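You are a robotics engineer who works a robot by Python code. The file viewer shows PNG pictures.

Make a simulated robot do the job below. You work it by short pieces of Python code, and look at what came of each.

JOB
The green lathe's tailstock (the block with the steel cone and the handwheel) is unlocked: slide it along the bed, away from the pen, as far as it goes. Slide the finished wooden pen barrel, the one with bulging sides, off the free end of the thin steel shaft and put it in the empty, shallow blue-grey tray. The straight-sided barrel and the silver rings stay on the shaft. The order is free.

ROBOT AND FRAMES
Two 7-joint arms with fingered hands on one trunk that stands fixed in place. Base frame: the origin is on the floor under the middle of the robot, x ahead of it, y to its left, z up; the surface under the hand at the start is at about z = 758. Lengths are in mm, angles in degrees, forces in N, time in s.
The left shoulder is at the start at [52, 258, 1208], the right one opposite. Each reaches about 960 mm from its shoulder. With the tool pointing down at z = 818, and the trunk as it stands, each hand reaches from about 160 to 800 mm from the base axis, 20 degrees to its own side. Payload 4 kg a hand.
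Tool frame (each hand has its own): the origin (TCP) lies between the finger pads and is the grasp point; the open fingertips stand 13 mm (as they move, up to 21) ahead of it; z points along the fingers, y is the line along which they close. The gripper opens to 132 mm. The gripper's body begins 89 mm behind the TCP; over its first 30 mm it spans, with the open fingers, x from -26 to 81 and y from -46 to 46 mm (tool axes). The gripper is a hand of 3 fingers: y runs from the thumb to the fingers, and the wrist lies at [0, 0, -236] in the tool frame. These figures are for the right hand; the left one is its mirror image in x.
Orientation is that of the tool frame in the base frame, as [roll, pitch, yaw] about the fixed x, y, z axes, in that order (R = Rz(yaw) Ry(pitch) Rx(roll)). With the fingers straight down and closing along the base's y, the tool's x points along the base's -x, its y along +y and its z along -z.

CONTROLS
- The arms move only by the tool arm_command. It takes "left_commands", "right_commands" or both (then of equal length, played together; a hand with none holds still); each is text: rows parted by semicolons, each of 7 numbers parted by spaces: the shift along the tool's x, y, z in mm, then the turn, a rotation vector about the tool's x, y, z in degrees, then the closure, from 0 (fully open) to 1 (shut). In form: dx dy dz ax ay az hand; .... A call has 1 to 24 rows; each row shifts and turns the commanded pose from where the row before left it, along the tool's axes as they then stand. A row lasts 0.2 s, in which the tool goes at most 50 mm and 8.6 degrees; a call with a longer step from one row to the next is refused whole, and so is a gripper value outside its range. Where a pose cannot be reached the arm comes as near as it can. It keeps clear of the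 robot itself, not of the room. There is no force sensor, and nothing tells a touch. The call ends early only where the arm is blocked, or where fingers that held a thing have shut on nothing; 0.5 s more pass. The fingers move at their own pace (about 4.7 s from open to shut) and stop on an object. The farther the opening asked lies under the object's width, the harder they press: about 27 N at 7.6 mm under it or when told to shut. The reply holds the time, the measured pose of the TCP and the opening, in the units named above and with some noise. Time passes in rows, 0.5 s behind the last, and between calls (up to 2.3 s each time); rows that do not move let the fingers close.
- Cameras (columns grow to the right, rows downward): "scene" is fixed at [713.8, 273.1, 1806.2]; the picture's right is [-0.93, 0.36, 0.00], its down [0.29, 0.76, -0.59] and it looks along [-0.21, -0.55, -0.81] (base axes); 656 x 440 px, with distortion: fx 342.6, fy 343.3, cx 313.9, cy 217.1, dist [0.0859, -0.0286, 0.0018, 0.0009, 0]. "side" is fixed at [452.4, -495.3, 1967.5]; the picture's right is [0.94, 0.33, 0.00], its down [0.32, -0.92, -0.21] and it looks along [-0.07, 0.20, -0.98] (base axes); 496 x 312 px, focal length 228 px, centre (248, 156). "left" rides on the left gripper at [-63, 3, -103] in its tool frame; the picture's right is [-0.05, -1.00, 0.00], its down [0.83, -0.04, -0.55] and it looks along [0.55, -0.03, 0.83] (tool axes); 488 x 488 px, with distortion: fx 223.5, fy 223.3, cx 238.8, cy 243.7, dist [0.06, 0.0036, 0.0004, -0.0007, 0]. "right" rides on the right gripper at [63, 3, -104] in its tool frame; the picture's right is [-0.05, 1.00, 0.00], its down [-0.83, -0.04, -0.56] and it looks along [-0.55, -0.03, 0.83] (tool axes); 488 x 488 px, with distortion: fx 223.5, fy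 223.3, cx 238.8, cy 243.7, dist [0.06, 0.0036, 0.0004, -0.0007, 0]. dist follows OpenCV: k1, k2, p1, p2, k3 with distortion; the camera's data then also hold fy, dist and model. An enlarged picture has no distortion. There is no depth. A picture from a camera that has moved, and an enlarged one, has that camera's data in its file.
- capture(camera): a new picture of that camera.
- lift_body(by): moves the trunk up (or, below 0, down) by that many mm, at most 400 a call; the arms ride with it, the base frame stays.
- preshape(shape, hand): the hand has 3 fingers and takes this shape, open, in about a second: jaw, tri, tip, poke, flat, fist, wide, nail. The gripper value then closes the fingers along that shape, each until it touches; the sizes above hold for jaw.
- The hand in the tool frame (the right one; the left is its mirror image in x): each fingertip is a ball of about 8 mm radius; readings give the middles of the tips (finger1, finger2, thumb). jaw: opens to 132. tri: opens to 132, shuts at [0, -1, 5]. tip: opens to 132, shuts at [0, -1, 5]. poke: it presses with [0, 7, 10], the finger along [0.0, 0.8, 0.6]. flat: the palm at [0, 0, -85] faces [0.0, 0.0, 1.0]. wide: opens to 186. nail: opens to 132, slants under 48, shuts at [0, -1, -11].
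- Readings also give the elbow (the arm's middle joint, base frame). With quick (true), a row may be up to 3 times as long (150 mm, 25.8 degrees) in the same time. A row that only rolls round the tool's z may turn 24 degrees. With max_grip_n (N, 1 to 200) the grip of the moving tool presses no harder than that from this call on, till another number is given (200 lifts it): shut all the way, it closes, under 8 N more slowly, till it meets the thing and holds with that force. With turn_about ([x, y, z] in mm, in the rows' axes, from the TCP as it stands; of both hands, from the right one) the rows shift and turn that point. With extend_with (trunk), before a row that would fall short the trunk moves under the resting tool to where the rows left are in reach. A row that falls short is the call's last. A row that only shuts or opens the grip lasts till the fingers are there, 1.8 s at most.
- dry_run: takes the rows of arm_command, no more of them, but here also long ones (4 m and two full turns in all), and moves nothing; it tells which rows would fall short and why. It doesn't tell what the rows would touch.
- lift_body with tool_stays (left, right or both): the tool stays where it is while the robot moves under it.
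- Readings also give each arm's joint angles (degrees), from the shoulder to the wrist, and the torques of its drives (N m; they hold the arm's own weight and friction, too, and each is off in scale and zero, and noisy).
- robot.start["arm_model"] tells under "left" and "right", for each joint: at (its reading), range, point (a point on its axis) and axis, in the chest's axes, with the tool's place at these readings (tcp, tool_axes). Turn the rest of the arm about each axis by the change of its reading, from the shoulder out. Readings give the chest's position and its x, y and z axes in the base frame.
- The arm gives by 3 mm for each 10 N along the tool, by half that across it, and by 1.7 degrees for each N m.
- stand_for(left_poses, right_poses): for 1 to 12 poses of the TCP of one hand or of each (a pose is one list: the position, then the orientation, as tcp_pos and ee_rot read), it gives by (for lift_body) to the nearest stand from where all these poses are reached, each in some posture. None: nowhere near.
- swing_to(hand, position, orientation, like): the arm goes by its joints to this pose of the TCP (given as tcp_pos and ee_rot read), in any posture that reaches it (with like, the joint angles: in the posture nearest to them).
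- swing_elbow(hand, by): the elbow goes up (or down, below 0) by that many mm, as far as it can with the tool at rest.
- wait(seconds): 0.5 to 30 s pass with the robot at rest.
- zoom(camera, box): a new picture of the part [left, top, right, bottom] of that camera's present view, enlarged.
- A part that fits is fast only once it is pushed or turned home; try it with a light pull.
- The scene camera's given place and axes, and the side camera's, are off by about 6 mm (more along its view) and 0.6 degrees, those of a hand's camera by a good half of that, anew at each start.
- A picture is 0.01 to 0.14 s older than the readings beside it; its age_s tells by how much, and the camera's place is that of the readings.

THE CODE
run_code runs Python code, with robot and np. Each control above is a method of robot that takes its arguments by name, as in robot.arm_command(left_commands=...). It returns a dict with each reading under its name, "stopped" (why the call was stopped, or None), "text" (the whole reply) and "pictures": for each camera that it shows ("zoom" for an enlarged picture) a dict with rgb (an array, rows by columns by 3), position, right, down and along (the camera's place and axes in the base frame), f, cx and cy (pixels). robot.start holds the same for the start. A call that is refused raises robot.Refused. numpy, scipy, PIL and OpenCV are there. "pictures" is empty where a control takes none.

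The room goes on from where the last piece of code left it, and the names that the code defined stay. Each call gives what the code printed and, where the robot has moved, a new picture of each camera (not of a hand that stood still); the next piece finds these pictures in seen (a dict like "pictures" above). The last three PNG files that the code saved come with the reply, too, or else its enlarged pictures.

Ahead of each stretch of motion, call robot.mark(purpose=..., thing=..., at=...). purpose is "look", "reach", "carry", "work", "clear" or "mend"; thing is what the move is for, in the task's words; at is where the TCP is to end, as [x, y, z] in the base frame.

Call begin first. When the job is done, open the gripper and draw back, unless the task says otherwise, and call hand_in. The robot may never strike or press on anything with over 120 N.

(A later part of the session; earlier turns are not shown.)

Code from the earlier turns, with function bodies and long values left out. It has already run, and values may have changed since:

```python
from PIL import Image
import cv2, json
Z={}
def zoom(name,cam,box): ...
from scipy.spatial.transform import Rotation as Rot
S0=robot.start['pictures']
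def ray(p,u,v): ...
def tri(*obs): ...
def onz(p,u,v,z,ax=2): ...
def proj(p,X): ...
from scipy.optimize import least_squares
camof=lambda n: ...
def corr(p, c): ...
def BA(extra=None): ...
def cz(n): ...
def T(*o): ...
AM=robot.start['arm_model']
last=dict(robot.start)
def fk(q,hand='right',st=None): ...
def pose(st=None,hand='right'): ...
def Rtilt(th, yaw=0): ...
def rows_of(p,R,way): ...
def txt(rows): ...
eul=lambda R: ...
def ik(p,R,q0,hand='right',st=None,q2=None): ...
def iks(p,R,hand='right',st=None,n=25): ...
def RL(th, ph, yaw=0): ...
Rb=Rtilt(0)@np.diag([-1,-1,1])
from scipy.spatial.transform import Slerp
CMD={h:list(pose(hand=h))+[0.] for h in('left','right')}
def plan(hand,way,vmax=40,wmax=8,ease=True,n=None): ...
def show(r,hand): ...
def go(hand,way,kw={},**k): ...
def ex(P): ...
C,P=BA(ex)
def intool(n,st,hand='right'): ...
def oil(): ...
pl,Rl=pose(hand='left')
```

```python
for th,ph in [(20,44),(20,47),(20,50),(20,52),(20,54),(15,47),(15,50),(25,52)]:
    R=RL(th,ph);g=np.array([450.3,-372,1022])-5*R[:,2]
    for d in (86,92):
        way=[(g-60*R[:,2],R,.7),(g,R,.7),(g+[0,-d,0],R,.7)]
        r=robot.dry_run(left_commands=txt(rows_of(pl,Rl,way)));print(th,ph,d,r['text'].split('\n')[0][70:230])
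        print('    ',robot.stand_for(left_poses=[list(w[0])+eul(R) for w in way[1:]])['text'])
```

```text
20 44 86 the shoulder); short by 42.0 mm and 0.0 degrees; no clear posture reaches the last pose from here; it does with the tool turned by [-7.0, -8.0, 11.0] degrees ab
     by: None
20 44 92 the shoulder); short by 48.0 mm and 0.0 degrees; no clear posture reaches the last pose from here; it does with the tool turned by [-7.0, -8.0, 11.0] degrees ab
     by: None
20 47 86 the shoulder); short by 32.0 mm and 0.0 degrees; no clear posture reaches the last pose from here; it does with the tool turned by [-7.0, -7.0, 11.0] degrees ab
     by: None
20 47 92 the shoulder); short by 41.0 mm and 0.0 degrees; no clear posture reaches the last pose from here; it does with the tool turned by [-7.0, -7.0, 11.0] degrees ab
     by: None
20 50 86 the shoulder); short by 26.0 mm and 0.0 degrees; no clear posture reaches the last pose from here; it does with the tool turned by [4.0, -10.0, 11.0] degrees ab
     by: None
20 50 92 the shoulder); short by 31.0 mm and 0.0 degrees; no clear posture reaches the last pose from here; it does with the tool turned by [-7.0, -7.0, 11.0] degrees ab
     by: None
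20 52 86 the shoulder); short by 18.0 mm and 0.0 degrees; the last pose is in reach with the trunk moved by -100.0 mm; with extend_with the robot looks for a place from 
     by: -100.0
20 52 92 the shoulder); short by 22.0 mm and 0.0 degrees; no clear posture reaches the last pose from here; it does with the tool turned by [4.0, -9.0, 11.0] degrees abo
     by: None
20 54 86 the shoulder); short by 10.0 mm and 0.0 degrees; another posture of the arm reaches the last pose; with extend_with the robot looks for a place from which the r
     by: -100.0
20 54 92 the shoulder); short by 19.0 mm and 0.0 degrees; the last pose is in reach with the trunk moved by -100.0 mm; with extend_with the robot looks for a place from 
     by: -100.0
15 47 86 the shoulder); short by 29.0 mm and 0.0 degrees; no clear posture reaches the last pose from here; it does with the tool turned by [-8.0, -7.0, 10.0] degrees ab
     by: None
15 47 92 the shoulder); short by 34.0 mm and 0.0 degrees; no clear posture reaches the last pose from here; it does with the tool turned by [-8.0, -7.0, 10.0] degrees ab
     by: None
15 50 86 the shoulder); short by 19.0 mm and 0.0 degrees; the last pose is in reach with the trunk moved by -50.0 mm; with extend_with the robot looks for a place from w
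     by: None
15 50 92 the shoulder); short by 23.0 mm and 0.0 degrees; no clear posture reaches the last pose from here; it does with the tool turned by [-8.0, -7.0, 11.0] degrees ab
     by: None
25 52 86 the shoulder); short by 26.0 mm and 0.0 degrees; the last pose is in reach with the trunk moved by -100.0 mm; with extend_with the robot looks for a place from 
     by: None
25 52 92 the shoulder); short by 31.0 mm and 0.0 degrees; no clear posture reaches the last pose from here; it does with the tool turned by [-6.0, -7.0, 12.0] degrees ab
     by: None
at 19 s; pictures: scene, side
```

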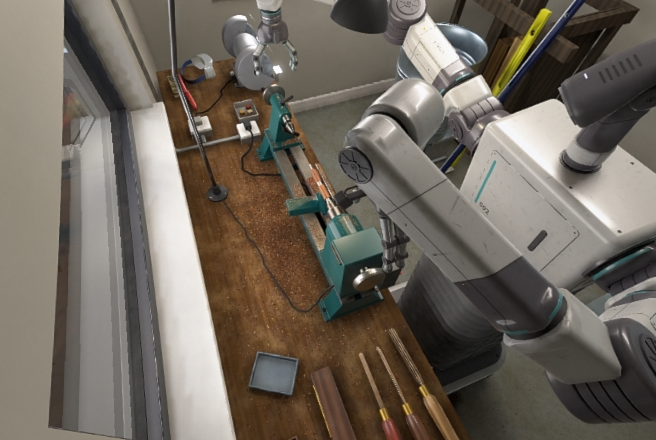

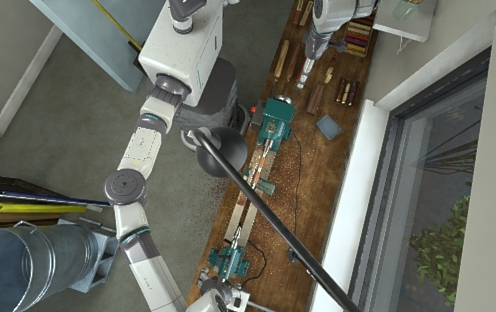

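```python
GT=np.array([0,.85,4.7])   # barrel axis point in the tool frame
def atb(y,th,ph,up=0,g=.7,ax=(450.3,1022)):
    R=RL(th,ph);n=np.array([np.sin(np.radians(th)),0,np.cos(np.radians(th))])
    return (np.array([ax[0],y,ax[1]])+up*n-R@GT,R,g)
import re
for ph in (50,53,56,59):
    o=[]
    for th in (28,22,15,8,0):
        way=[atb(-371,27,50,55),atb(-371,27,50)]+[atb(y,th,ph) for y in range(-420,-480,-3)]
        t=robot.dry_run(left_commands=txt(rows_of(pl,Rl,way)))['text'].split('\n')[0]
        m=re.search(r'row (\d+)',t);o.append(-420-3*(int(m.group(1))-4) if m else -477)
    print(ph,o)
# force at the tailstock stop
q=np.array([-12.7,105.5,4.4,54.2,-68.9,85.4,-33.2]);p_,R_,pts,axs=fk(q)
J=np.cross(axs,p_-pts)/1000
dt=np.array([10.53,16.65,3.68,-9.82,-3.56,-2.43,0.04])-np.array([10.94,17.44,7.4,-1.69,0.65,-0.13,0.15])
print(np.linalg.lstsq(J,dt,rcond=None)[:2])
```

```text
50 [-429, -435, -444, -450, -456]
53 [-438, -444, -453, -459, -462]
56 [-447, -453, -459, -465, -471]
59 [-456, -462, -468, -471, -477]
(array([ -2.250254  , -21.28998211,  -1.38043645]), array([0.60748706]))
at 19 s; pictures: scene, side
```

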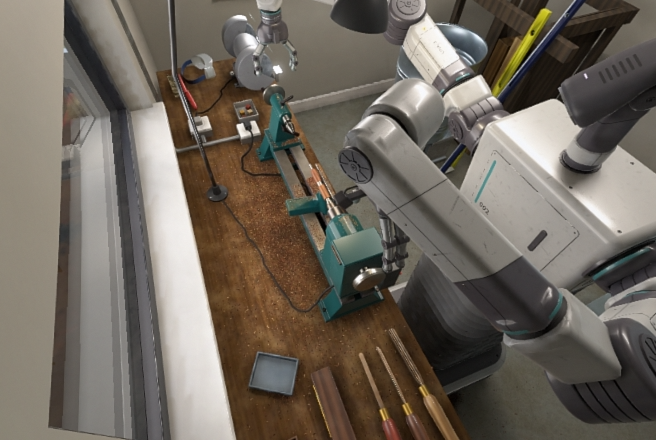

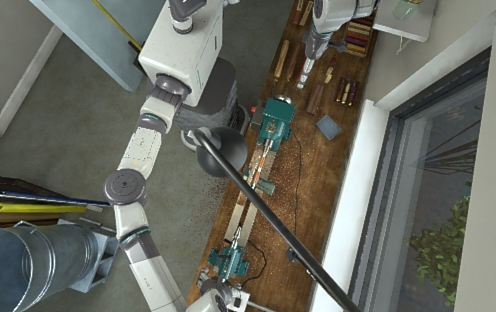

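```python
pre=atb(-371,26,55,50,.68)
Rmid=Slerp([0,1],Rot.from_matrix([CMD['left'][1],pre[1]]))(.68).as_matrix()
way=[([485,-215,1195],Rmid,.45),pre]
rows,pts=plan('left',way,vmax=36,wmax=7)
print(len(rows),robot.dry_run(left_commands=txt(rows))['text'])
q=np.array(last['left_joint angles'])
for w in pts[::2]:
    q,e=ik(np.array(w[0]),w[1],q,'left');print(np.round(w[0]),q.round(),round(e,1),fk(q,'left')[2][[3,5]].round().tolist(),'cam',(w[0]+w[1]@[-63,3,-103]).round())
```

```text
17 every row is in reach
left fingertips at the last pose, as now bent (base frame): [[540.0, -377.0, 1044.0], [531.0, -363.0, 1027.0], [402.0, -369.0, 1101.0]]
[ 491.  -12. 1288.] [122.  13. -77.  67. -73. 114. -31.] 0.0 [[357.0, 302.0, 1357.0], [489.0, -6.0, 1525.0]] cam [ 553.   -8. 1392.]
[ 491.  -47. 1279.] [119.  13. -75.  70. -73. 106. -36.] 0.0 [[363.0, 302.0, 1343.0], [480.0, -10.0, 1513.0]] cam [ 548.  -39. 1385.]
[ 490.  -90. 1263.] [115.  13. -72.  74. -75.  97. -43.] 0.0 [[373.0, 302.0, 1318.0], [476.0, -16.0, 1487.0]] cam [ 543.  -76. 1370.]
[ 488. -135. 1240.] [109.  12. -70.  76. -76.  88. -51.] 0.0 [[383.0, 296.0, 1287.0], [477.0, -27.0, 1450.0]] cam [ 539. -114. 1348.]
[ 486. -182. 1214.] [102.   9. -69.  77. -77.  79. -62.] 0.0 [[391.0, 284.0, 1250.0], [486.0, -43.0, 1406.0]] cam [ 535. -153. 1321.]
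[ 484. -230. 1186.] [ 96.   6. -68.  75. -78.  71. -74.] 0.0 [[394.0, 261.0, 1211.0], [498.0, -68.0, 1356.0]] cam [ 533. -195. 1290.]
[ 481. -282. 1147.] [ 89.  -0. -69.  69. -78.  65. -88.] 0.0 [[391.0, 227.0, 1171.0], [510.0, -104.0, 1299.0]] cam [ 529. -241. 1249.]
[ 476. -336. 1098.] [  82.   -8.  -69.   60.  -75.   60. -105.] 0.0 [[377.0, 182.0, 1132.0], [524.0, -147.0, 1231.0]] cam [ 526. -291. 1198.]
[ 473. -367. 1070.] [  79.  -13.  -70.   52.  -72.   59. -117.] 0.0 [[364.0, 152.0, 1116.0], [532.0, -174.0, 1192.0]] cam [ 524. -319. 1168.]
at 19 s; pictures: scene, side
```

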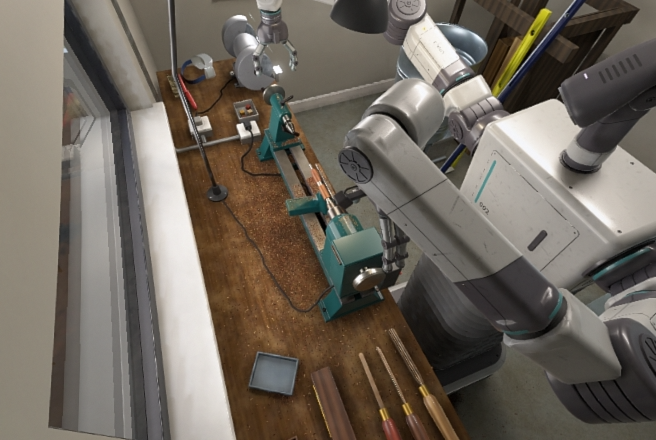

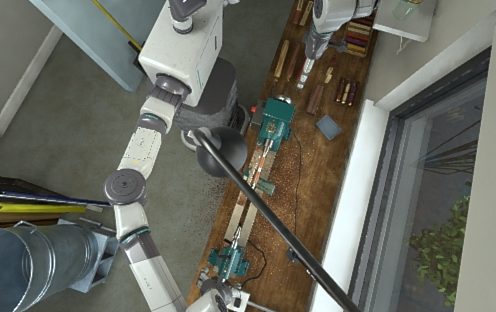

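```python
robot.mark(purpose='reach',thing='bulging wooden pen barrel',at=atb(-371,26,55)[0].round(1).tolist())
r=go('left',way,vmax=36,wmax=7)
zoom('l3','left',[160,150,320,350])
zoom('r9','right',[185,335,295,445])
zoom('s10','scene',[250,130,450,330])
for n in('ring','strend','bulend','rest2'):print(n,proj(cz('l3'),P[n]))
```

```text
t 24.1 stopped None
  tcp_pos [468.2, -365.8, 1070.7]
  ee_rot [-139.6, 47.4, 122.3]
  finger_gap 42.0
  fingertips [[-12.2, 28.9, 4.5], [12.0, 29.0, 4.7], [0.0, -29.2, 3.4]]
  joint angles [79.2, -11.4, -71.3, 55.1, -71.3, 57.4, -115.9]
  joint torques [20.91, -5.35, 8.16, 3.93, 1.09, -0.46, 0.0]
  elbow [363.0, 161.8, 1116.6]
  cmd [ 472.6 -367.1 1069.7] [-139.62, 47.41, 122.05] chest [17.1, -2.0, 1212.2]
l3 (488, 488, 3) {'position': array([ 518.6, -316.9, 1167.3]), 'right': array([-0.8778, -0.0322,  0.4779]), 'down': array([-0.201 ,  0.9303, -0.3066]), 'along': array([-0.4347, -0.3652, -0.8231]), 'f': 551.5, 'cx': 240.9, 'cy': 229.1, 'age_s': 0.113}
r9 (488, 488, 3) {'position': array([ 445.2, -819.8, 1254.1]), 'right': array([-9.986e-01,  5.250e-02,  1.000e-04]), 'down': array([0.0437, 0.832 , 0.5531]), 'along': array([ 0.0289,  0.5523, -0.8331]), 'f': 1005.5, 'cx': 238.4, 'cy': -391.5, 'age_s': 0.094}
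s10 (444, 656, 3) {'position': array([ 713.8,  273.1, 1806.2]), 'right': array([-0.9323,  0.3616,  0.    ]), 'down': array([ 0.2931,  0.7558, -0.5855]), 'along': array([-0.2117, -0.5459, -0.8106]), 'f': 768.5, 'cx': 248.8, 'cy': 193.9, 'age_s': 0.103}
ring [[193.44766901 316.43073267]]
strend [[180.21066235 554.48451171]]
bulend [[202.74372825 131.18019907]]
rest2 [[246.57574149  90.75671222]]
at 24 s; pictures: scene, left, side, l3.png, r9.png, s10.png
```

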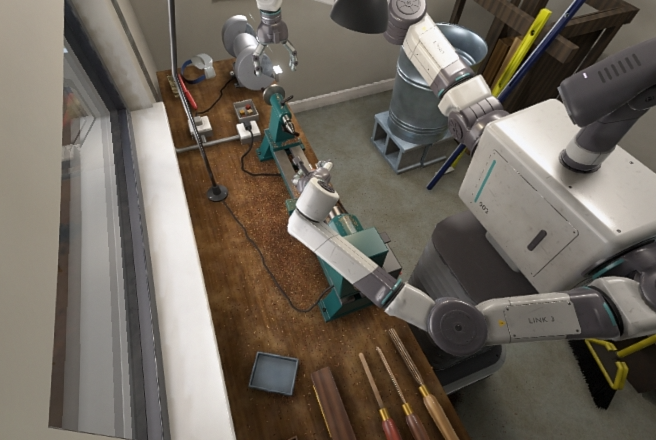

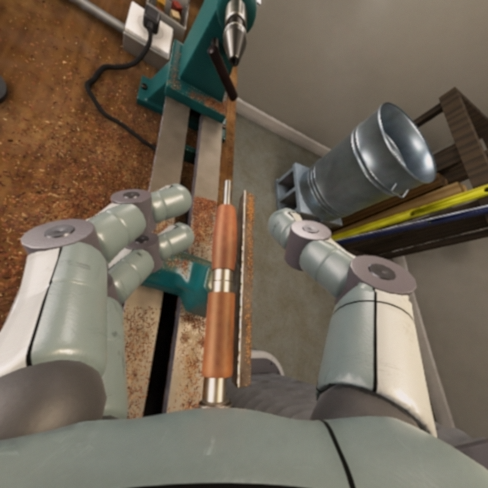

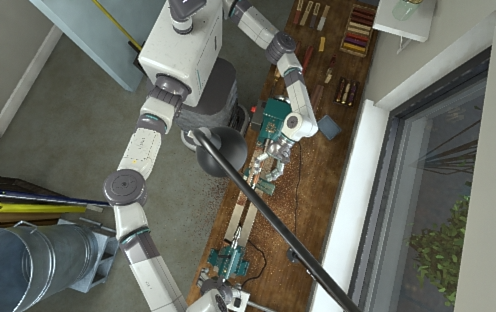

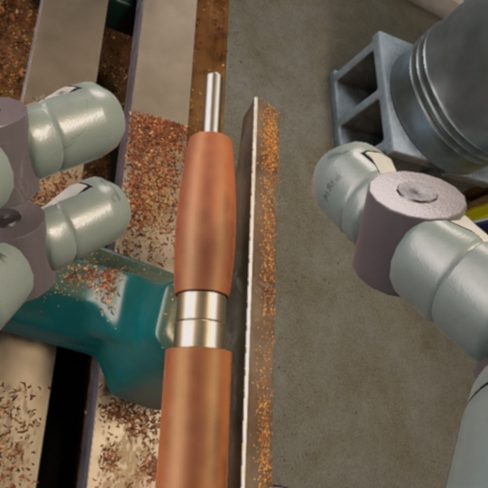

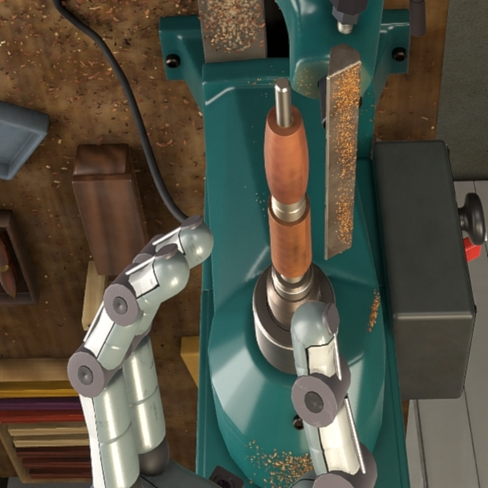

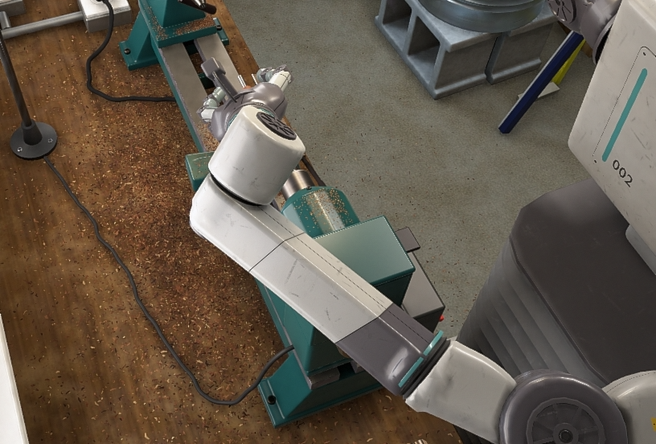

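```python
def faframe(q,hand,st=None):
    p_,R_,pts,axs=fk(q,hand,st)
    u=pts[4]-pts[5];u/=np.linalg.norm(u);v=axs[5]*(1 if hand=='left' else -1)
    return pts[5],np.stack([u,v,np.cross(u,v)],1)
def inframe(q,o,R):
    q=dict(q);q['position']=R.T@(q['position']-o)
    for k in('right','down','along'):q[k]=R.T@q[k]
    return q
o,Rf=faframe(robot.start['right_joint angles'],'right',robot.start);o=o+np.array([4.5,-2,-2])
c=inframe(corr(S0['side'],C['side']),o,Rf);print(c['position'])
for u,v in [(178,262),(165,258),(140,243),(110,219),(85,201),(76,190),(102,180),(125,193),(150,208),(170,221),(188,183),(222,196),(205,235),(193,252)]: print((u,v),onz(c,u,v,0))
o,Rf=faframe(last['left_joint angles'],'left');print(o,Rf.round(2),fk(last['left_joint angles'],'left')[0])
zoom('d11','side',[240,30,350,190])
zoom('s11','scene',[280,165,440,335])
```

```text
[-196.98866663  -38.41764654  387.56615733]
(178, 262) [ 11.2 104.7   0. ]
(165, 258) [ 38.4 111.6   0. ]
(140, 243) [ 98.8 115.2   0. ]
(110, 219) [185. 111.   0.]
(85, 201) [265.2 110.3   0. ]
(76, 190) [301.8 102.3   0. ]
(102, 180) [242.8  55.6   0. ]
(125, 193) [172.1  53.4   0. ]
(150, 208) [102.1  52.7   0. ]
(170, 221) [50.5 53.6  0. ]
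(188, 183) [ 36.5 -23.8   0. ]
(222, 196) [-39.4 -31.5   0. ]
(205, 235) [-25.9  42.6   0. ]
(193, 252) [-11.8  77.3   0. ]
[ 524.58222279 -168.21016969 1194.04277449] [[-0.29  0.65 -0.58]
 [ 0.91  0.25 -0.4 ]
 [-0.3  -0.72 -0.67]] [ 465.69073109 -362.20582027 1072.57807279]
d11 (312, 496, 3) {'position': array([ 452.4, -495.3, 1967.5]), 'right': array([0.945 , 0.3269, 0.    ]), 'down': array([ 0.3196, -0.9238, -0.2108]), 'along': array([-0.0689,  0.1992, -0.9775]), 'f': 444.8, 'cx': 156.4, 'cy': 245.7, 'age_s': 0.093}
s11 (444, 656, 3) {'position': array([ 713.8,  273.1, 1806.2]), 'right': array([-0.9323,  0.3616,  0.    ]), 'down': array([ 0.2931,  0.7558, -0.5855]), 'along': array([-0.2117, -0.5459, -0.8106]), 'f': 903.9, 'cx': 208.4, 'cy': 136.8, 'age_s': 0.103}
at 24 s; pictures: d11.png, s11.png
```

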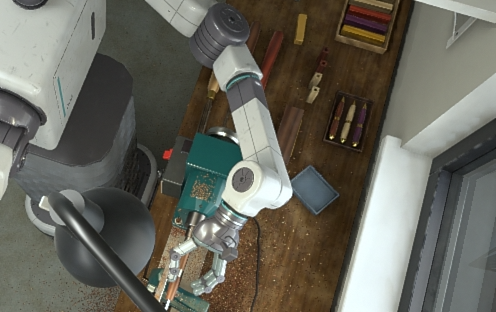

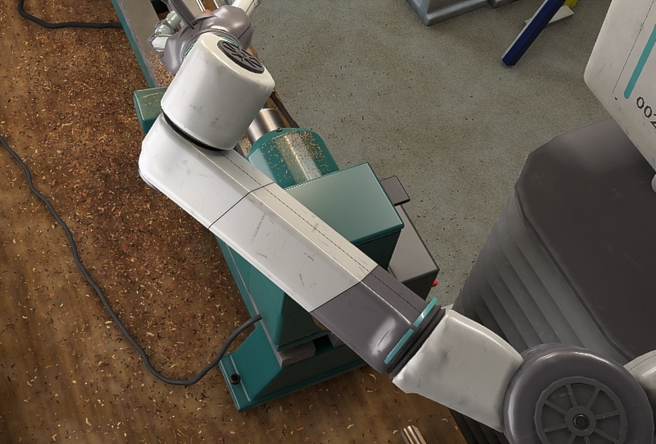

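```python
def dbox(X,lo,hi):
    d=np.maximum(np.maximum(np.array(lo)-X,X-np.array(hi)),0);return np.linalg.norm(d,axis=1)
def dcyl(X,r,y0,y1):
    a=np.maximum(np.hypot(X[:,0]-450,X[:,2]-1022)-r,0);b=np.maximum(np.maximum(y0-X[:,1],X[:,1]-y1),0);return np.hypot(a,b)
def dhead(X): return np.min([dbox(X,[390,-125,860],[513,-47,1076]),dcyl(X,50,-208,-120),dcyl(X,44,-40,-8),dcyl(X,21,-245,-200)],0)
fkerr=np.array(last['left_tcp_pos'])-fk(last['left_joint angles'],'left')[0]
def clear(q):
    p_,R_,pts,axs=fk(q,'left');pts=pts+fkerr
    L=(pts[5]-pts[4])@axs[4];e=pts[4]+L*axs[4]
    fa=pts[4]+np.linspace(-.4,1,60)[:,None]*L*axs[4]
    wr=e+np.linspace(0,1.05,15)[:,None]*(pts[5]-e)
    return round(dhead(fa).min()-36,1),round(dhead(wr).min()-42,1),e.round()
def ike(p,R,q0,ez):
    rg=np.array(AM['left']['range'])
    def res(q):
        P_,R_,pts,_=fk(q,'left')
        return np.array(list(P_+fkerr-p)+list(Rot.from_matrix(R.T@R_).as_rotvec(degrees=True)*4)+[(pts[3][2]-ez)*.05])
    s=least_squares(res,np.clip(q0,rg[:,0]+.1,rg[:,1]-.1),bounds=(rg[:,0],rg[:,1]));return s.x,np.linalg.norm(s.fun[:6])
q0=np.array(last['left_joint angles']);print('now',clear(q0))
for nm,w in [('pre',pre),('grip26/55',atb(-371,26,55)),('grip26/52',atb(-371,26,52)),('grip26/49',atb(-371,26,49)),('mid',atb(-410,26,55)),('-445',atb(-445,22,57.5)),('end',atb(-459,8,57.5))]:
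    print(nm)
    for ez in (1080,1110,1140,1170,1200,1230,1260):
        q,e=ike(w[0],w[1],q0,ez);print('  ',ez,q.round(),round(e,1),fk(q,'left')[2][3].round(),clear(q))
# overlay
p_,R_,pts,axs=fk(q0,'left');pts=pts+fkerr;L=(pts[5]-pts[4])@axs[4]
im=Z['s11']['rgb'].copy();c=cz('s11')
for t in np.linspace(0,1,6):
    X=pts[4]+t*L*axs[4];uv=proj(c,X)[0];cv2.circle(im,tuple(int(a) for a in uv),int(36*c['f']/((X-c['position'])@c['along'])),(255,0,0),1)
Image.fromarray(im).save('ov.png')
```

```text
now (np.float64(17.9), np.float64(52.8), array([ 570., -156., 1146.]))
pre
   1080 [  70.  -17.  -54.   53.  -92.   68. -116.] 0.0 [ 343.  134. 1080.] (np.float64(-3.2), np.float64(56.4), array([ 575., -157., 1145.]))
   1110 [  78.  -13.  -68.   53.  -75.   60. -116.] 0.0 [ 362.  154. 1110.] (np.float64(13.8), np.float64(55.4), array([ 574., -157., 1145.]))
   1140 [  84.  -10.  -80.   54.  -60.   53. -119.] 0.0 [ 374.  167. 1140.] (np.float64(26.5), np.float64(52.7), array([ 572., -155., 1143.]))
   1170 [  91.   -9.  -91.   56.  -45.   48. -123.] 0.0 [ 381.  174. 1170.] (np.float64(37.1), np.float64(48.4), array([ 569., -153., 1141.]))
   1200 [  97.   -9. -101.   58.  -30.   44. -129.] 0.0 [ 384.  177. 1200.] (np.float64(41.9), np.float64(42.8), array([ 563., -150., 1139.]))
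   1230 [ 103.   -9. -110.   61.  -15.   40. -136.] 0.0 [ 383.  177. 1230.] (np.float64(39.8), np.float64(36.3), array([ 556., -147., 1137.]))
   1260 [ 109.  -10. -118.   64.    1.   37. -144.] 0.0 [ 379.  172. 1260.] (np.float64(35.4), np.float64(29.7), array([ 548., -143., 1136.]))
grip26/55
   1080 [  72.  -11.  -70.   58.  -78.   56. -116.] 0.0 [ 355.  164. 1080.] (np.float64(-25.4), np.float64(14.3), array([ 553., -157., 1100.]))
   1110 [  79.   -9.  -81.   59.  -64.   50. -118.] 0.0 [ 369.  176. 1110.] (np.float64(-14.0), np.float64(11.6), array([ 551., -156., 1099.]))
   1140 [  86.   -8.  -91.   60.  -50.   45. -122.] 0.0 [ 378.  182. 1140.] (np.float64(-7.2), np.float64(7.3), array([ 547., -154., 1097.]))
   1170 [  92.   -7. -101.   62.  -36.   40. -128.] 0.0 [ 384.  184. 1170.] (np.float64(-5.2), np.float64(1.2), array([ 542., -151., 1095.]))
   1200 [  98.   -8. -109.   64.  -21.   36. -135.] 0.0 [ 386.  183. 1200.] (np.float64(-8.2), np.float64(-6.6), array([ 535., -147., 1093.]))
   1230 [ 104.   -9. -117.   68.   -4.   33. -144.] 0.0 [ 384.  179. 1230.] (np.float64(-12.8), np.float64(-15.0), array([ 526., -143., 1091.]))
   1260 [ 109.  -11. -124.   71.   13.   31. -154.] 0.0 [ 378.  170. 1260.] (np.float64(-15.5), np.float64(-20.8), array([ 515., -140., 1091.]))
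grip26/52
   1080 [  72.  -14.  -66.   55.  -83.   62. -116.] 0.0 [ 350.  150. 1080.] (np.float64(-20.8), np.float64(26.4), array([ 558., -164., 1110.]))
   1110 [  79.  -11.  -78.   56.  -68.   55. -117.] 0.0 [ 366.  163. 1110.] (np.float64(-7.5), np.float64(24.5), array([ 557., -163., 1109.]))
   1140 [  85.  -10.  -89.   57.  -54.   49. -120.] 0.0 [ 376.  171. 1140.] (np.float64(1.9), np.float64(20.9), array([ 554., -161., 1108.]))
   1170 [  91.   -9.  -98.   59.  -40.   44. -125.] 0.0 [ 381.  175. 1170.] (np.float64(6.3), np.float64(15.7), array([ 550., -158., 1106.]))
   1200 [  98.   -9. -108.   61.  -25.   40. -131.] 0.0 [ 383.  174. 1200.] (np.float64(5.3), np.float64(9.0), array([ 544., -155., 1104.]))
   1230 [ 103.  -10. -116.   64.  -10.   37. -139.] 0.0 [ 382.  170. 1230.] (np.float64(2.2), np.float64(1.3), array([ 536., -151., 1102.]))
   1260 [ 109.  -12. -124.   67.    7.   35. -148.] 0.0 [ 376.  162. 1260.] (np.float64(-1.5), np.float64(-5.9), array([ 526., -147., 1101.]))
grip26/49
   1080 [  71.  -17.  -61.   52.  -89.   68. -115.] 0.0 [ 344.  135. 1080.] (np.float64(-17.6), np.float64(38.5), array([ 563., -171., 1120.]))
   1110 [  78.  -13.  -74.   52.  -73.   61. -116.] 0.0 [ 361.  150. 1110.] (np.float64(-2.4), np.float64(37.3), array([ 562., -170., 1119.]))
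   1140 [  85.  -12.  -86.   54.  -58.   54. -119.] 0.0 [ 372.  159. 1140.] (np.float64(9.6), np.float64(34.4), array([ 560., -168., 1118.]))
   1170 [  91.  -11.  -96.   55.  -44.   49. -123.] 0.0 [ 378.  164. 1170.] (np.float64(16.4), np.float64(30.0), array([ 556., -166., 1116.]))
   1200 [  97.  -11. -106.   58.  -29.   45. -129.] 0.0 [ 381.  164. 1200.] (np.float64(17.6), np.float64(24.1), array([ 551., -162., 1115.]))
   1230 [ 103.  -12. -115.   60.  -14.   41. -136.] 0.0 [ 379.  161. 1230.] (np.float64(16.0), np.float64(17.1), array([ 545., -159., 1113.]))
   1260 [ 110.  -14. -123.   64.    3.   39. -144.] 0.0 [ 373.  153. 1260.] (np.float64(13.0), np.float64(10.0), array([ 536., -155., 1112.]))
mid
   1080 [  70.  -20.  -63.   48.  -86.   60. -119.] 0.0 [ 335.  115. 1080.] (np.float64(-33.1), np.float64(34.1), array([ 550., -195., 1099.]))
   1110 [  78.  -17.  -78.   48.  -67.   52. -121.] 0.0 [ 353.  130. 1110.] (np.float64(-15.7), np.float64(32.5), array([ 549., -194., 1098.]))
   1140 [  85.  -15.  -91.   50.  -50.   46. -124.] 0.0 [ 365.  138. 1140.] (np.float64(-8.7), np.float64(28.8), array([ 546., -192., 1096.]))
   1170 [  92.  -15. -102.   53.  -32.   41. -130.] 0.0 [ 371.  141. 1170.] (np.float64(-4.3), np.float64(23.5), array([ 540., -189., 1094.]))
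   1200 [  98.  -15. -112.   56.  -15.   37. -137.] 0.0 [ 373.  140. 1200.] (np.float64(-1.3), np.float64(16.5), array([ 533., -185., 1092.]))
   1230 [ 104.  -17. -120.   59.    3.   34. -146.] 0.0 [ 370.  135. 1230.] (np.float64(1.4), np.float64(8.7), array([ 523., -182., 1091.]))
   1260 [ 110.  -19. -128.   63.   21.   33. -156.] 0.0 [ 363.  126. 1260.] (np.float64(4.6), np.float64(1.1), array([ 512., -178., 1091.]))
-445
   1080 [  75.  -23.  -73.   42.  -74.   50. -124.] 0.3 [ 336.   98. 1105.] (np.float64(-22.3), np.float64(22.0), array([ 537., -222., 1094.]))
   1110 [  77.  -23.  -76.   42.  -70.   49. -124.] 0.0 [ 338.  100. 1110.] (np.float64(-18.8), np.float64(21.8), array([ 536., -222., 1094.]))
   1140 [  85.  -21.  -91.   44.  -49.   42. -128.] 0.0 [ 352.  108. 1140.] (np.float64(-9.0), np.float64(17.6), array([ 533., -220., 1092.]))
   1170 [  92.  -20. -104.   47.  -29.   37. -134.] 0.0 [ 359.  112. 1170.] (np.float64(-1.3), np.float64(11.1), array([ 527., -217., 1089.]))
   1200 [  98.  -21. -115.   51.   -9.   33. -143.] 0.0 [ 360.  111. 1200.] (np.float64(4.8), np.float64(2.8), array([ 518., -214., 1087.]))
   1230 [ 105.  -22. -123.   56.   11.   31. -153.] 0.0 [ 357.  106. 1230.] (np.float64(-0.1), np.float64(-6.1), array([ 507., -211., 1086.]))
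   1260 [ 107.  -23. -127.   57.   19.   30. -157.] 0.2 [ 354.  102. 1242.] (np.float64(-3.4), np.float64(-9.4), array([ 502., -209., 1086.]))
end
   1080 [  77.  -23.  -75.   46.  -83.   44. -124.] 0.4 [ 338.   98. 1112.] (np.float64(-9.2), np.float64(25.7), array([ 516., -236., 1112.]))
   1110 [  78.  -23.  -76.   46.  -82.   44. -124.] 0.0 [ 339.   98. 1114.] (np.float64(-8.1), np.float64(26.0), array([ 516., -236., 1112.]))
   1140 [  84.  -22.  -87.   47.  -67.   38. -126.] 0.0 [ 349.  104. 1140.] (np.float64(5.0), np.float64(23.9), array([ 515., -235., 1111.]))
   1170 [  91.  -21. -100.   49.  -48.   32. -131.] 0.0 [ 356.  106. 1170.] (np.float64(14.0), np.float64(18.8), array([ 511., -233., 1108.]))
   1200 [  98.  -22. -110.   52.  -28.   27. -139.] 0.0 [ 358.  106. 1200.] (np.float64(13.4), np.float64(10.4), array([ 504., -229., 1103.]))
   1230 [ 104.  -23. -120.   56.   -5.   23. -151.] 0.0 [ 355.  102. 1230.] (np.float64(4.5), np.float64(-0.7), array([ 493., -225., 1098.]))
   1260 [ 106.  -23. -122.   57.    0.   22. -154.] 0.3 [ 354.  101. 1237.] (np.float64(1.9), np.float64(-3.6), array([ 489., -224., 1097.]))
at 24 s; pictures: ov.png
```

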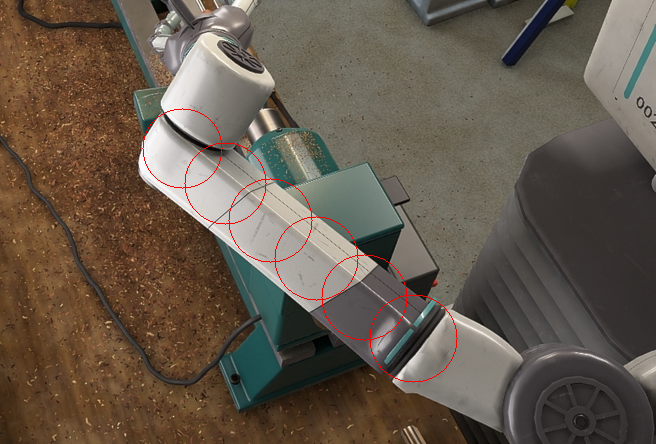

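```python
qf=np.array([90,-12,-95,75,130,-70,60.])
for nm,w in [('pre',pre),('grip26/55',atb(-371,26,55)),('grip26/52',atb(-371,26,52)),('mid',atb(-410,26,55)),('-445',atb(-445,24,55)),('end',atb(-460,12,55)),('end',atb(-460,24,55)),('end57',atb(-460,22,57.5)),('end52',atb(-460,10,52))]:
    print(nm)
    for ez in (1080,1120,1160,1200,1240):
        q,e=ike(w[0],w[1],qf,ez);print('  ',ez,q.round(),round(e,1),fk(q,'left')[2][3].round(),*clear(q))
```

```text
pre
   1080 [ 71. -14. -59.  76.  84. -65.  87.] 0.0 [ 350.  151. 1080.] 33.3 83.8 [ 475. -175. 1222.]
   1120 [ 80. -10. -68.  76.  96. -56.  87.] 0.0 [ 371.  173. 1120.] 59.8 83.8 [ 475. -175. 1222.]
   1160 [ 88.  -8. -77.  75. 107. -49.  85.] 0.0 [ 382.  184. 1160.] 83.3 83.7 [ 476. -176. 1224.]
   1200 [ 95.  -7. -85.  74. 120. -44.  81.] 0.0 [ 386.  186. 1200.] 103.4 83.5 [ 478. -179. 1227.]
   1240 [103.  -8. -93.  72. 135. -39.  75.] 0.0 [ 384.  181. 1240.] 121.3 83.1 [ 482. -183. 1232.]
grip26/55
   1080 [ 73.  -9. -69.  80.  89. -55.  89.] 0.0 [ 359.  178. 1080.] 20.2 42.4 [ 452. -174. 1176.]
   1120 [ 81.  -6. -78.  80.  99. -48.  88.] 0.0 [ 375.  190. 1120.] 39.3 42.4 [ 453. -175. 1177.]
   1160 [ 89.  -6. -85.  80. 110. -41.  85.] 0.0 [ 384.  194. 1160.] 57.6 42.2 [ 454. -177. 1179.]
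   1200 [ 96.  -6. -92.  78. 123. -36.  80.] 0.0 [ 387.  191. 1200.] 73.2 41.9 [ 457. -180. 1183.]
   1240 [104.  -8. -99.  76. 140. -32.  71.] 0.0 [ 384.  180. 1240.] 81.6 41.5 [ 462. -186. 1189.]
grip26/52
   1080 [ 72. -11. -67.  78.  87. -61.  88.] 0.0 [ 355.  165. 1080.] 21.6 54.2 [ 457. -182. 1186.]
   1120 [ 80.  -8. -76.  78.  98. -53.  88.] 0.0 [ 373.  179. 1120.] 42.6 54.2 [ 457. -183. 1186.]
   1160 [ 88.  -7. -83.  77. 109. -46.  85.] 0.0 [ 382.  184. 1160.] 62.3 54.1 [ 458. -184. 1188.]
   1200 [ 96.  -8. -91.  76. 122. -40.  81.] 0.0 [ 385.  182. 1200.] 80.5 53.9 [ 461. -188. 1191.]
   1240 [104.  -9. -98.  74. 138. -36.  73.] 0.0 [ 382.  173. 1240.] 89.3 53.5 [ 465. -193. 1197.]
mid
   1080 [ 71. -17. -66.  71.  85. -58.  86.] 0.0 [ 342.  132. 1080.] 6.3 46.3 [ 453. -215. 1178.]
   1120 [ 80. -14. -76.  71.  98. -49.  86.] 0.0 [ 363.  146. 1120.] 31.6 46.3 [ 454. -215. 1179.]
   1160 [ 88. -13. -84.  70. 111. -43.  83.] 0.0 [ 373.  151. 1160.] 55.2 46.1 [ 455. -217. 1181.]
   1200 [ 96. -14. -92.  69. 126. -37.  77.] 0.0 [ 375.  148. 1200.] 76.3 45.9 [ 458. -221. 1185.]
   1240 [ 104.  -16. -100.   66.  145.  -34.   68.] 0.0 [ 370.  136. 1240.] 85.3 45.4 [ 465. -227. 1191.]
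-445
   1080 [ 74. -23. -68.  62.  87. -55.  83.] 0.2 [ 335.   99. 1102.] 9.6 54.1 [ 449. -252. 1181.]
   1120 [ 79. -22. -73.  62.  94. -51.  83.] 0.0 [ 345.  105. 1120.] 23.4 54.4 [ 449. -252. 1181.]
   1160 [ 88. -20. -83.  61. 109. -44.  80.] 0.0 [ 357.  111. 1160.] 52.4 54.3 [ 451. -254. 1183.]
   1200 [ 96. -21. -92.  60. 126. -38.  75.] 0.0 [ 359.  108. 1200.] 78.8 54.0 [ 454. -257. 1187.]
   1240 [ 104.  -23. -100.   57.  145.  -35.   66.] 0.0 [ 352.   97. 1235.] 90.7 53.5 [ 460. -263. 1193.]
end
   1080 [ 77. -23. -74.  65.  80. -49.  84.] 0.4 [ 338.   98. 1113.] 15.1 61.0 [ 416. -266. 1176.]
   1120 [ 79. -23. -76.  65.  82. -47.  84.] 0.0 [ 342.   99. 1120.] 20.2 61.5 [ 416. -266. 1176.]
   1160 [ 88. -21. -85.  65.  95. -40.  85.] 0.0 [ 354.  106. 1160.] 49.4 61.5 [ 416. -266. 1176.]
   1200 [ 96. -22. -93.  65. 109. -33.  82.] 0.0 [ 357.  104. 1200.] 73.8 61.3 [ 417. -268. 1178.]
   1240 [ 103.  -23. -100.   63.  124.  -29.   76.] 0.1 [ 353.   97. 1233.] 86.8 60.9 [ 419. -272. 1183.]
end
   1080 [ 86. -23. -80.  58. 105. -45.  80.] 3.1 [ 348.   97. 1152.] 44.9 58.1 [ 448. -266. 1182.]
   1120 [ 87. -23. -82.  58. 108. -44.  80.] 2.8 [ 349.   97. 1159.] 50.0 58.4 [ 449. -267. 1183.]
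   1160 [ 89. -23. -84.  58. 111. -43.  79.] 2.6 [ 351.   97. 1167.] 56.0 58.6 [ 449. -267. 1183.]
   1200 [ 90. -23. -86.  57. 114. -42.  78.] 2.7 [ 352.   97. 1175.] 62.2 58.6 [ 450. -268. 1184.]
   1240 [ 92. -23. -87.  57. 117. -41.  77.] 2.9 [ 352.   97. 1182.] 67.5 58.4 [ 450. -268. 1185.]
end57
   1080 [ 78. -23. -73.  61.  91. -48.  82.] 0.5 [ 339.   98. 1116.] 16.0 50.3 [ 441. -261. 1173.]
   1120 [ 79. -23. -74.  61.  93. -47.  82.] 0.0 [ 341.   98. 1120.] 19.2 50.9 [ 441. -262. 1174.]
   1160 [ 88. -22. -84.  60. 108. -40.  80.] 0.0 [ 353.  104. 1160.] 49.1 50.7 [ 442. -263. 1176.]
   1200 [ 96. -22. -93.  59. 126. -34.  73.] 0.0 [ 355.   99. 1200.] 75.1 50.4 [ 446. -267. 1180.]
   1240 [ 99. -23. -96.  58. 132. -33.  71.] 0.4 [ 353.   97. 1212.] 79.2 49.9 [ 448. -268. 1182.]
end52
   1080 [ 83. -23. -80.  64.  85. -47.  85.] 1.2 [ 346.   97. 1142.] 37.6 72.8 [ 411. -272. 1183.]
   1120 [ 84. -23. -81.  64.  87. -46.  85.] 0.6 [ 347.   97. 1147.] 41.4 73.5 [ 412. -273. 1184.]
   1160 [ 87. -23. -84.  64.  91. -44.  85.] 0.0 [ 350.   98. 1160.] 51.5 74.1 [ 412. -274. 1184.]
   1200 [ 96. -23. -92.  63. 105. -37.  83.] 0.0 [ 354.   98. 1200.] 78.4 74.0 [ 413. -275. 1185.]
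   1240 [ 99. -23. -95.  63. 111. -35.  82.] 0.5 [ 353.   97. 1215.] 85.8 73.4 [ 413. -275. 1186.]
at 24 s; pictures: none, as the robot has not moved
```

```python
HP=np.array([[12,29,5,9],[-12,29,5,9],[0,-29,4,9],[14,43,-18,15],[-14,43,-18,15],[0,-43,-18,15],[14,52,-50,16],[-14,52,-50,16],[0,-52,-50,16],[0,25,-105,28],[0,-25,-105,28],[0,0,-160,34],[0,0,-200,40],[-63,3,-110,26],[40,0,-112,9],[40,0,-135,9]],float)
def dlathe(X): return np.min([dhead(X),dcyl(X,10,-436,-240),dbox(X,[415,-437,990],[435,-278,1018]),dbox(X,[400,-830,860],[510,-590,1080])],0)
def dlamp(X):
    a=np.maximum(np.hypot(X[:,0]-351,X[:,1]+400)-66,0);b=np.maximum(1405-X[:,2],0);return np.hypot(a,b)
def simswing(qa,qb,v=False):
    o=[]
    for t in np.linspace(0,1,21):
        q=qa+(qb-qa)*t;p_,R_,pts,_=fk(q,'left');X=p_+fkerr+HP[:,:3]@R_.T;c=clear(q)
        A=np.vstack([X,pts[5]+fkerr,c[2]]);rad=np.r_[HP[:,3],45,40]
        o.append([c[0],c[1],(dlathe(X)-HP[:,3]).min(),(dlamp(A)-rad).min()])
        if v: print(round(t,2),(p_+fkerr).round(),np.round(o[-1]))
    return np.min(o,0).round()
for up in (50,70,90,110):
    w=atb(-371,26,55,up);qb,e=ike(w[0],w[1],qf,1190);print(up,qb.round(),simswing(q0,qb,up==50))
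```

```text
0.0 [ 468. -366. 1071.] [ 18.  53.  27. 238.]
0.05 [ 466. -378. 1114.] [ 23.  56.  51. 225.]
0.1 [ 469. -386. 1157.] [ 28.  59.  78. 183.]
0.15 [ 477. -390. 1196.] [ 33.  62. 107. 152.]
0.2 [ 490. -391. 1231.] [ 38.  66. 132. 138.]
0.25 [ 508. -389. 1261.] [ 42.  69. 140. 137.]
0.3 [ 528. -387. 1283.] [ 47.  73. 147. 152.]
0.35 [ 551. -383. 1298.] [ 51.  76. 153. 141.]
0.4 [ 574. -380. 1305.] [ 55.  80. 156. 139.]
0.45 [ 597. -377. 1305.] [ 60.  84. 157. 148.]
0.5 [ 616. -376. 1296.] [ 64.  87. 157. 162.]
0.55 [ 632. -375. 1281.] [ 68.  91. 154. 179.]
0.6 [ 642. -376. 1261.] [ 71.  94. 150. 195.]
0.65 [ 646. -377. 1235.] [ 75.  98. 144. 215.]
0.7 [ 643. -379. 1207.] [ 79. 101. 137. 211.]
0.75 [ 631. -381. 1178.] [ 82. 104. 128. 210.]
0.8 [ 612. -382. 1149.] [ 86. 106. 119. 212.]
0.85 [ 586. -382. 1122.] [ 89. 104. 101. 216.]
0.9 [ 553. -380. 1099.] [ 92.  98.  74. 223.]
0.95 [ 515. -375. 1081.] [ 95.  90.  53. 224.]
1.0 [ 473. -367. 1070.] [ 98.  84.  30. 221.]
50 [ 93.  -7. -83.  75. 116. -45.  83.] [ 18.  53.  27. 137.]
70 [ 93.  -8. -79.  73. 115. -48.  83.] [ 18.  53.  27. 138.]
90 [ 93.  -9. -76.  70. 113. -52.  83.] [ 18.  53.  27. 138.]
110 [ 92. -10. -72.  68. 111. -55.  83.] [ 18.  53.  27. 138.]
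at 24 s; pictures: none, as the robot has not moved
```

```python
def dev(qa,qb):
    Ps=np.array([fk(qa+(qb-qa)*t,'left')[0]+fkerr for t in np.linspace(0,1,21)]);a,b=Ps[0],Ps[-1]
    s=np.clip((Ps-a)@(b-a)/max((b-a)@(b-a),1e-6),0,1)
    return np.linalg.norm(Ps-a-s[:,None]*(b-a),axis=1).max().round(),Ps[:,2].min().round(),Ps[:,2].max().round()
for A in [([500,-365,1170],RL(26,65,5)),([520,-365,1190],RL(26,70,8)),([530,-365,1200],RL(26,75,12))]:
  for B in [atb(-371,26,55,120)[:2],([540,-367,1140],RL(26,60,8)),([560,-367,1150],RL(26,63,12))]:
    qa,e=ik(np.array(A[0])-fkerr,A[1],q0,'left');qb,e2=ike(np.array(B[0]),B[1],qf,1200)
    print(A[0],np.round(B[0]),qa.round(),qb.round(),round(e+e2,1),simswing(qa,qb),dev(qa,qb))
```

```text
[500, -365, 1170] [ 503. -367. 1133.] [  83.   -9.  -66.   60.  -73.   49. -107.] [ 94. -11. -73.  66. 113. -56.  82.] 0.0 [ 75. 111.  95. 103.] (np.float64(255.0), np.float64(1133.0), np.float64(1380.0))
[500, -365, 1170] [ 540 -367 1140] [  83.   -9.  -66.   60.  -73.   49. -107.] [ 95.  -7. -76.  70. 109. -44.  91.] 0.0 [ 75. 111. 109. 103.] (np.float64(242.0), np.float64(1140.0), np.float64(1377.0))
[500, -365, 1170] [ 560 -367 1150] [  83.   -9.  -66.   60.  -73.   49. -107.] [ 95.  -6. -77.  72. 104. -38.  97.] 0.0 [ 75. 111. 111. 103.] (np.float64(230.0), np.float64(1150.0), np.float64(1376.0))
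[520, -365, 1190] [ 503. -367. 1133.] [  83.   -8.  -65.   62.  -75.   43. -104.] [ 94. -11. -73.  66. 113. -56.  82.] 0.0 [ 79. 115.  95. 112.] (np.float64(231.0), np.float64(1133.0), np.float64(1380.0))
[520, -365, 1190] [ 540 -367 1140] [  83.   -8.  -65.   62.  -75.   43. -104.] [ 95.  -7. -76.  70. 109. -44.  91.] 0.0 [ 79. 115. 109. 110.] (np.float64(218.0), np.float64(1140.0), np.float64(1378.0))
[520, -365, 1190] [ 560 -367 1150] [  83.   -8.  -65.   62.  -75.   43. -104.] [ 95.  -6. -77.  72. 104. -38.  97.] 0.0 [ 79. 115. 117. 109.] (np.float64(213.0), np.float64(1150.0), np.float64(1377.0))
[530, -365, 1200] [ 503. -367. 1133.] [ 82.  -6. -66.  66. -80.  35. -98.] [ 94. -11. -73.  66. 113. -56.  82.] 0.0 [ 78. 109.  95. 118.] (np.float64(213.0), np.float64(1133.0), np.float64(1375.0))
[530, -365, 1200] [ 540 -367 1140] [ 82.  -6. -66.  66. -80.  35. -98.] [ 95.  -7. -76.  70. 109. -44.  91.] 0.0 [ 78. 109. 109. 115.] (np.float64(199.0), np.float64(1140.0), np.float64(1370.0))
[530, -365, 1200] [ 560 -367 1150] [ 82.  -6. -66.  66. -80.  35. -98.] [ 95.  -6. -77.  72. 104. -38.  97.] 0.0 [ 78. 109. 117. 114.] (np.float64(193.0), np.float64(1150.0), np.float64(1369.0))
at 24 s; pictures: none, as the robot has not moved
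```

```python
w=atb(-371,26,55,60);qb0,e=ike(w[0],w[1],qf,1205)
def arc(t):
    q=q0+(qb0-q0)*t;p_,R_,_,_=fk(q,'left');return p_+fkerr,R_,q
for ta in (.1,.15,.2):
  for tb in (.75,.8,.85):
    A=arc(ta);B=arc(tb);pa=A[0]+[10,0,30];pb=B[0]+[0,0,20]
    qa,e=ik(pa-fkerr,A[1],q0,'left');qb,e2=ike(pb,B[1],B[2],1195)
    print(ta,tb,pa.round(),pb.round(),qa.round(),qb.round(),round(e+e2,1),simswing(qa,qb),dev(qa,qb))
```

```text
0.1 0.75 [ 479. -386. 1188.] [ 635. -381. 1204.] [ 80. -15. -63.  53. -61.  53. -93.] [ 94.  -8. -80.  68.  75. -20.  31.] 0.0 [ 46.  93. 111. 106.] (np.float64(161.0), np.float64(1188.0), np.float64(1360.0))
0.1 0.8 [ 479. -386. 1188.] [ 616. -382. 1175.] [ 80. -15. -63.  53. -61.  53. -93.] [ 94.  -8. -80.  69.  83. -26.  41.] 0.0 [ 46.  93. 111. 107.] (np.float64(183.0), np.float64(1175.0), np.float64(1361.0))
0.1 0.85 [ 479. -386. 1188.] [ 590. -382. 1149.] [ 80. -15. -63.  53. -61.  53. -93.] [ 94.  -8. -80.  70.  91. -32.  52.] 0.0 [ 46.  93. 111. 107.] (np.float64(204.0), np.float64(1149.0), np.float64(1362.0))
0.15 0.75 [ 488. -390. 1229.] [ 635. -381. 1204.] [ 80. -15. -61.  53. -57.  49. -81.] [ 94.  -8. -80.  68.  75. -20.  31.] 0.0 [ 47.  99. 141. 101.] (np.float64(154.0), np.float64(1204.0), np.float64(1367.0))
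0.15 0.8 [ 488. -390. 1229.] [ 616. -382. 1175.] [ 80. -15. -61.  53. -57.  49. -81.] [ 94.  -8. -80.  69.  83. -26.  41.] 0.0 [ 47.  99. 141. 103.] (np.float64(173.0), np.float64(1175.0), np.float64(1369.0))
0.15 0.85 [ 488. -390. 1229.] [ 590. -382. 1149.] [ 80. -15. -61.  53. -57.  49. -81.] [ 94.  -8. -80.  70.  91. -32.  52.] 0.0 [ 47.  99. 124. 103.] (np.float64(188.0), np.float64(1149.0), np.float64(1370.0))
0.2 0.75 [ 501. -391. 1264.] [ 635. -381. 1204.] [ 79. -16. -59.  52. -52.  45. -68.] [ 94.  -8. -80.  68.  75. -20.  31.] 0.0 [ 48. 105. 153. 100.] (np.float64(141.0), np.float64(1204.0), np.float64(1373.0))
0.2 0.8 [ 501. -391. 1264.] [ 616. -382. 1175.] [ 79. -16. -59.  52. -52.  45. -68.] [ 94.  -8. -80.  69.  83. -26.  41.] 0.0 [ 48. 105. 144. 101.] (np.float64(155.0), np.float64(1175.0), np.float64(1375.0))
0.2 0.85 [ 501. -391. 1264.] [ 590. -382. 1149.] [ 79. -16. -59.  52. -52.  45. -68.] [ 94.  -8. -80.  70.  91. -32.  52.] 0.0 [ 48. 105. 124. 102.] (np.float64(165.0), np.float64(1149.0), np.float64(1376.0))
at 24 s; pictures: none, as the robot has not moved
```

```python
A=arc(.1);B=arc(.78);pa=A[0]+[10,0,15];pb=B[0]+[0,0,15]
robot.mark(purpose='reach',thing='bulging wooden pen barrel',at=atb(-371,26,55)[0].round(1).tolist())
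r=go('left',[(pa,A[1],.68)],vmax=32,wmax=7)
qa=np.array(last['left_joint angles']);qb,e2=ike(pb,B[1],B[2],1195);ss=simswing(qa,qb);print(ss,dev(qa,qb),qb.round())
if ss.min()>30 and dev(qa,qb)[0]<190:
    r=robot.swing_to(hand='left',position=pb.round(1).tolist(),orientation=eul(B[1]),like=qb.round(1).tolist())
    last.update(r);CMD['left']=[pb.round(1),B[1],.68];show(r,'left')
```

```text
t 25.8 stopped None
  tcp_pos [476.9, -384.1, 1174.1]
  ee_rot [-106.4, 29.7, 155.4]
  finger_gap 42.0
  fingertips [[-12.2, 28.9, 4.5], [12.0, 29.0, 4.7], [0.0, -29.2, 3.4]]
  joint angles [78.5, -14.0, -63.5, 53.9, -62.1, 53.0, -93.4]
  joint torques [20.46, -6.28, 7.99, 4.85, 1.06, -0.48, -0.12]
  elbow [362.3, 150.8, 1117.5]
  cmd [ 479.  -385.9 1173.4] [-106.35, 29.85, 155.69] chest [17.1, -2.2, 1212.2]
[ 35.  81.  99. 111.] (np.float64(170.0), np.float64(1176.0), np.float64(1350.0)) [ 94.  -8. -81.  69.  80. -23.  38.]
t 29.5 stopped None
  tcp_pos [625.3, -381.7, 1182.9]
  ee_rot [108.1, 32.3, 25.0]
  finger_gap 41.8
  fingertips [[-12.2, 28.9, 4.5], [12.0, 29.0, 4.7], [0.0, -29.2, 3.4]]
  joint angles [91.8, -8.6, -78.0, 69.4, 76.6, -25.0, 37.4]
  joint torques [20.96, -2.26, 9.91, 1.73, -0.93, 0.7, -0.07]
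  elbow [383.4, 174.3, 1181.8]
  cmd [ 625.  -381.8 1181.4] [107.98, 32.49, 24.82] chest [17.2, -2.1, 1212.1]
at 29 s; pictures: scene, left, side
```

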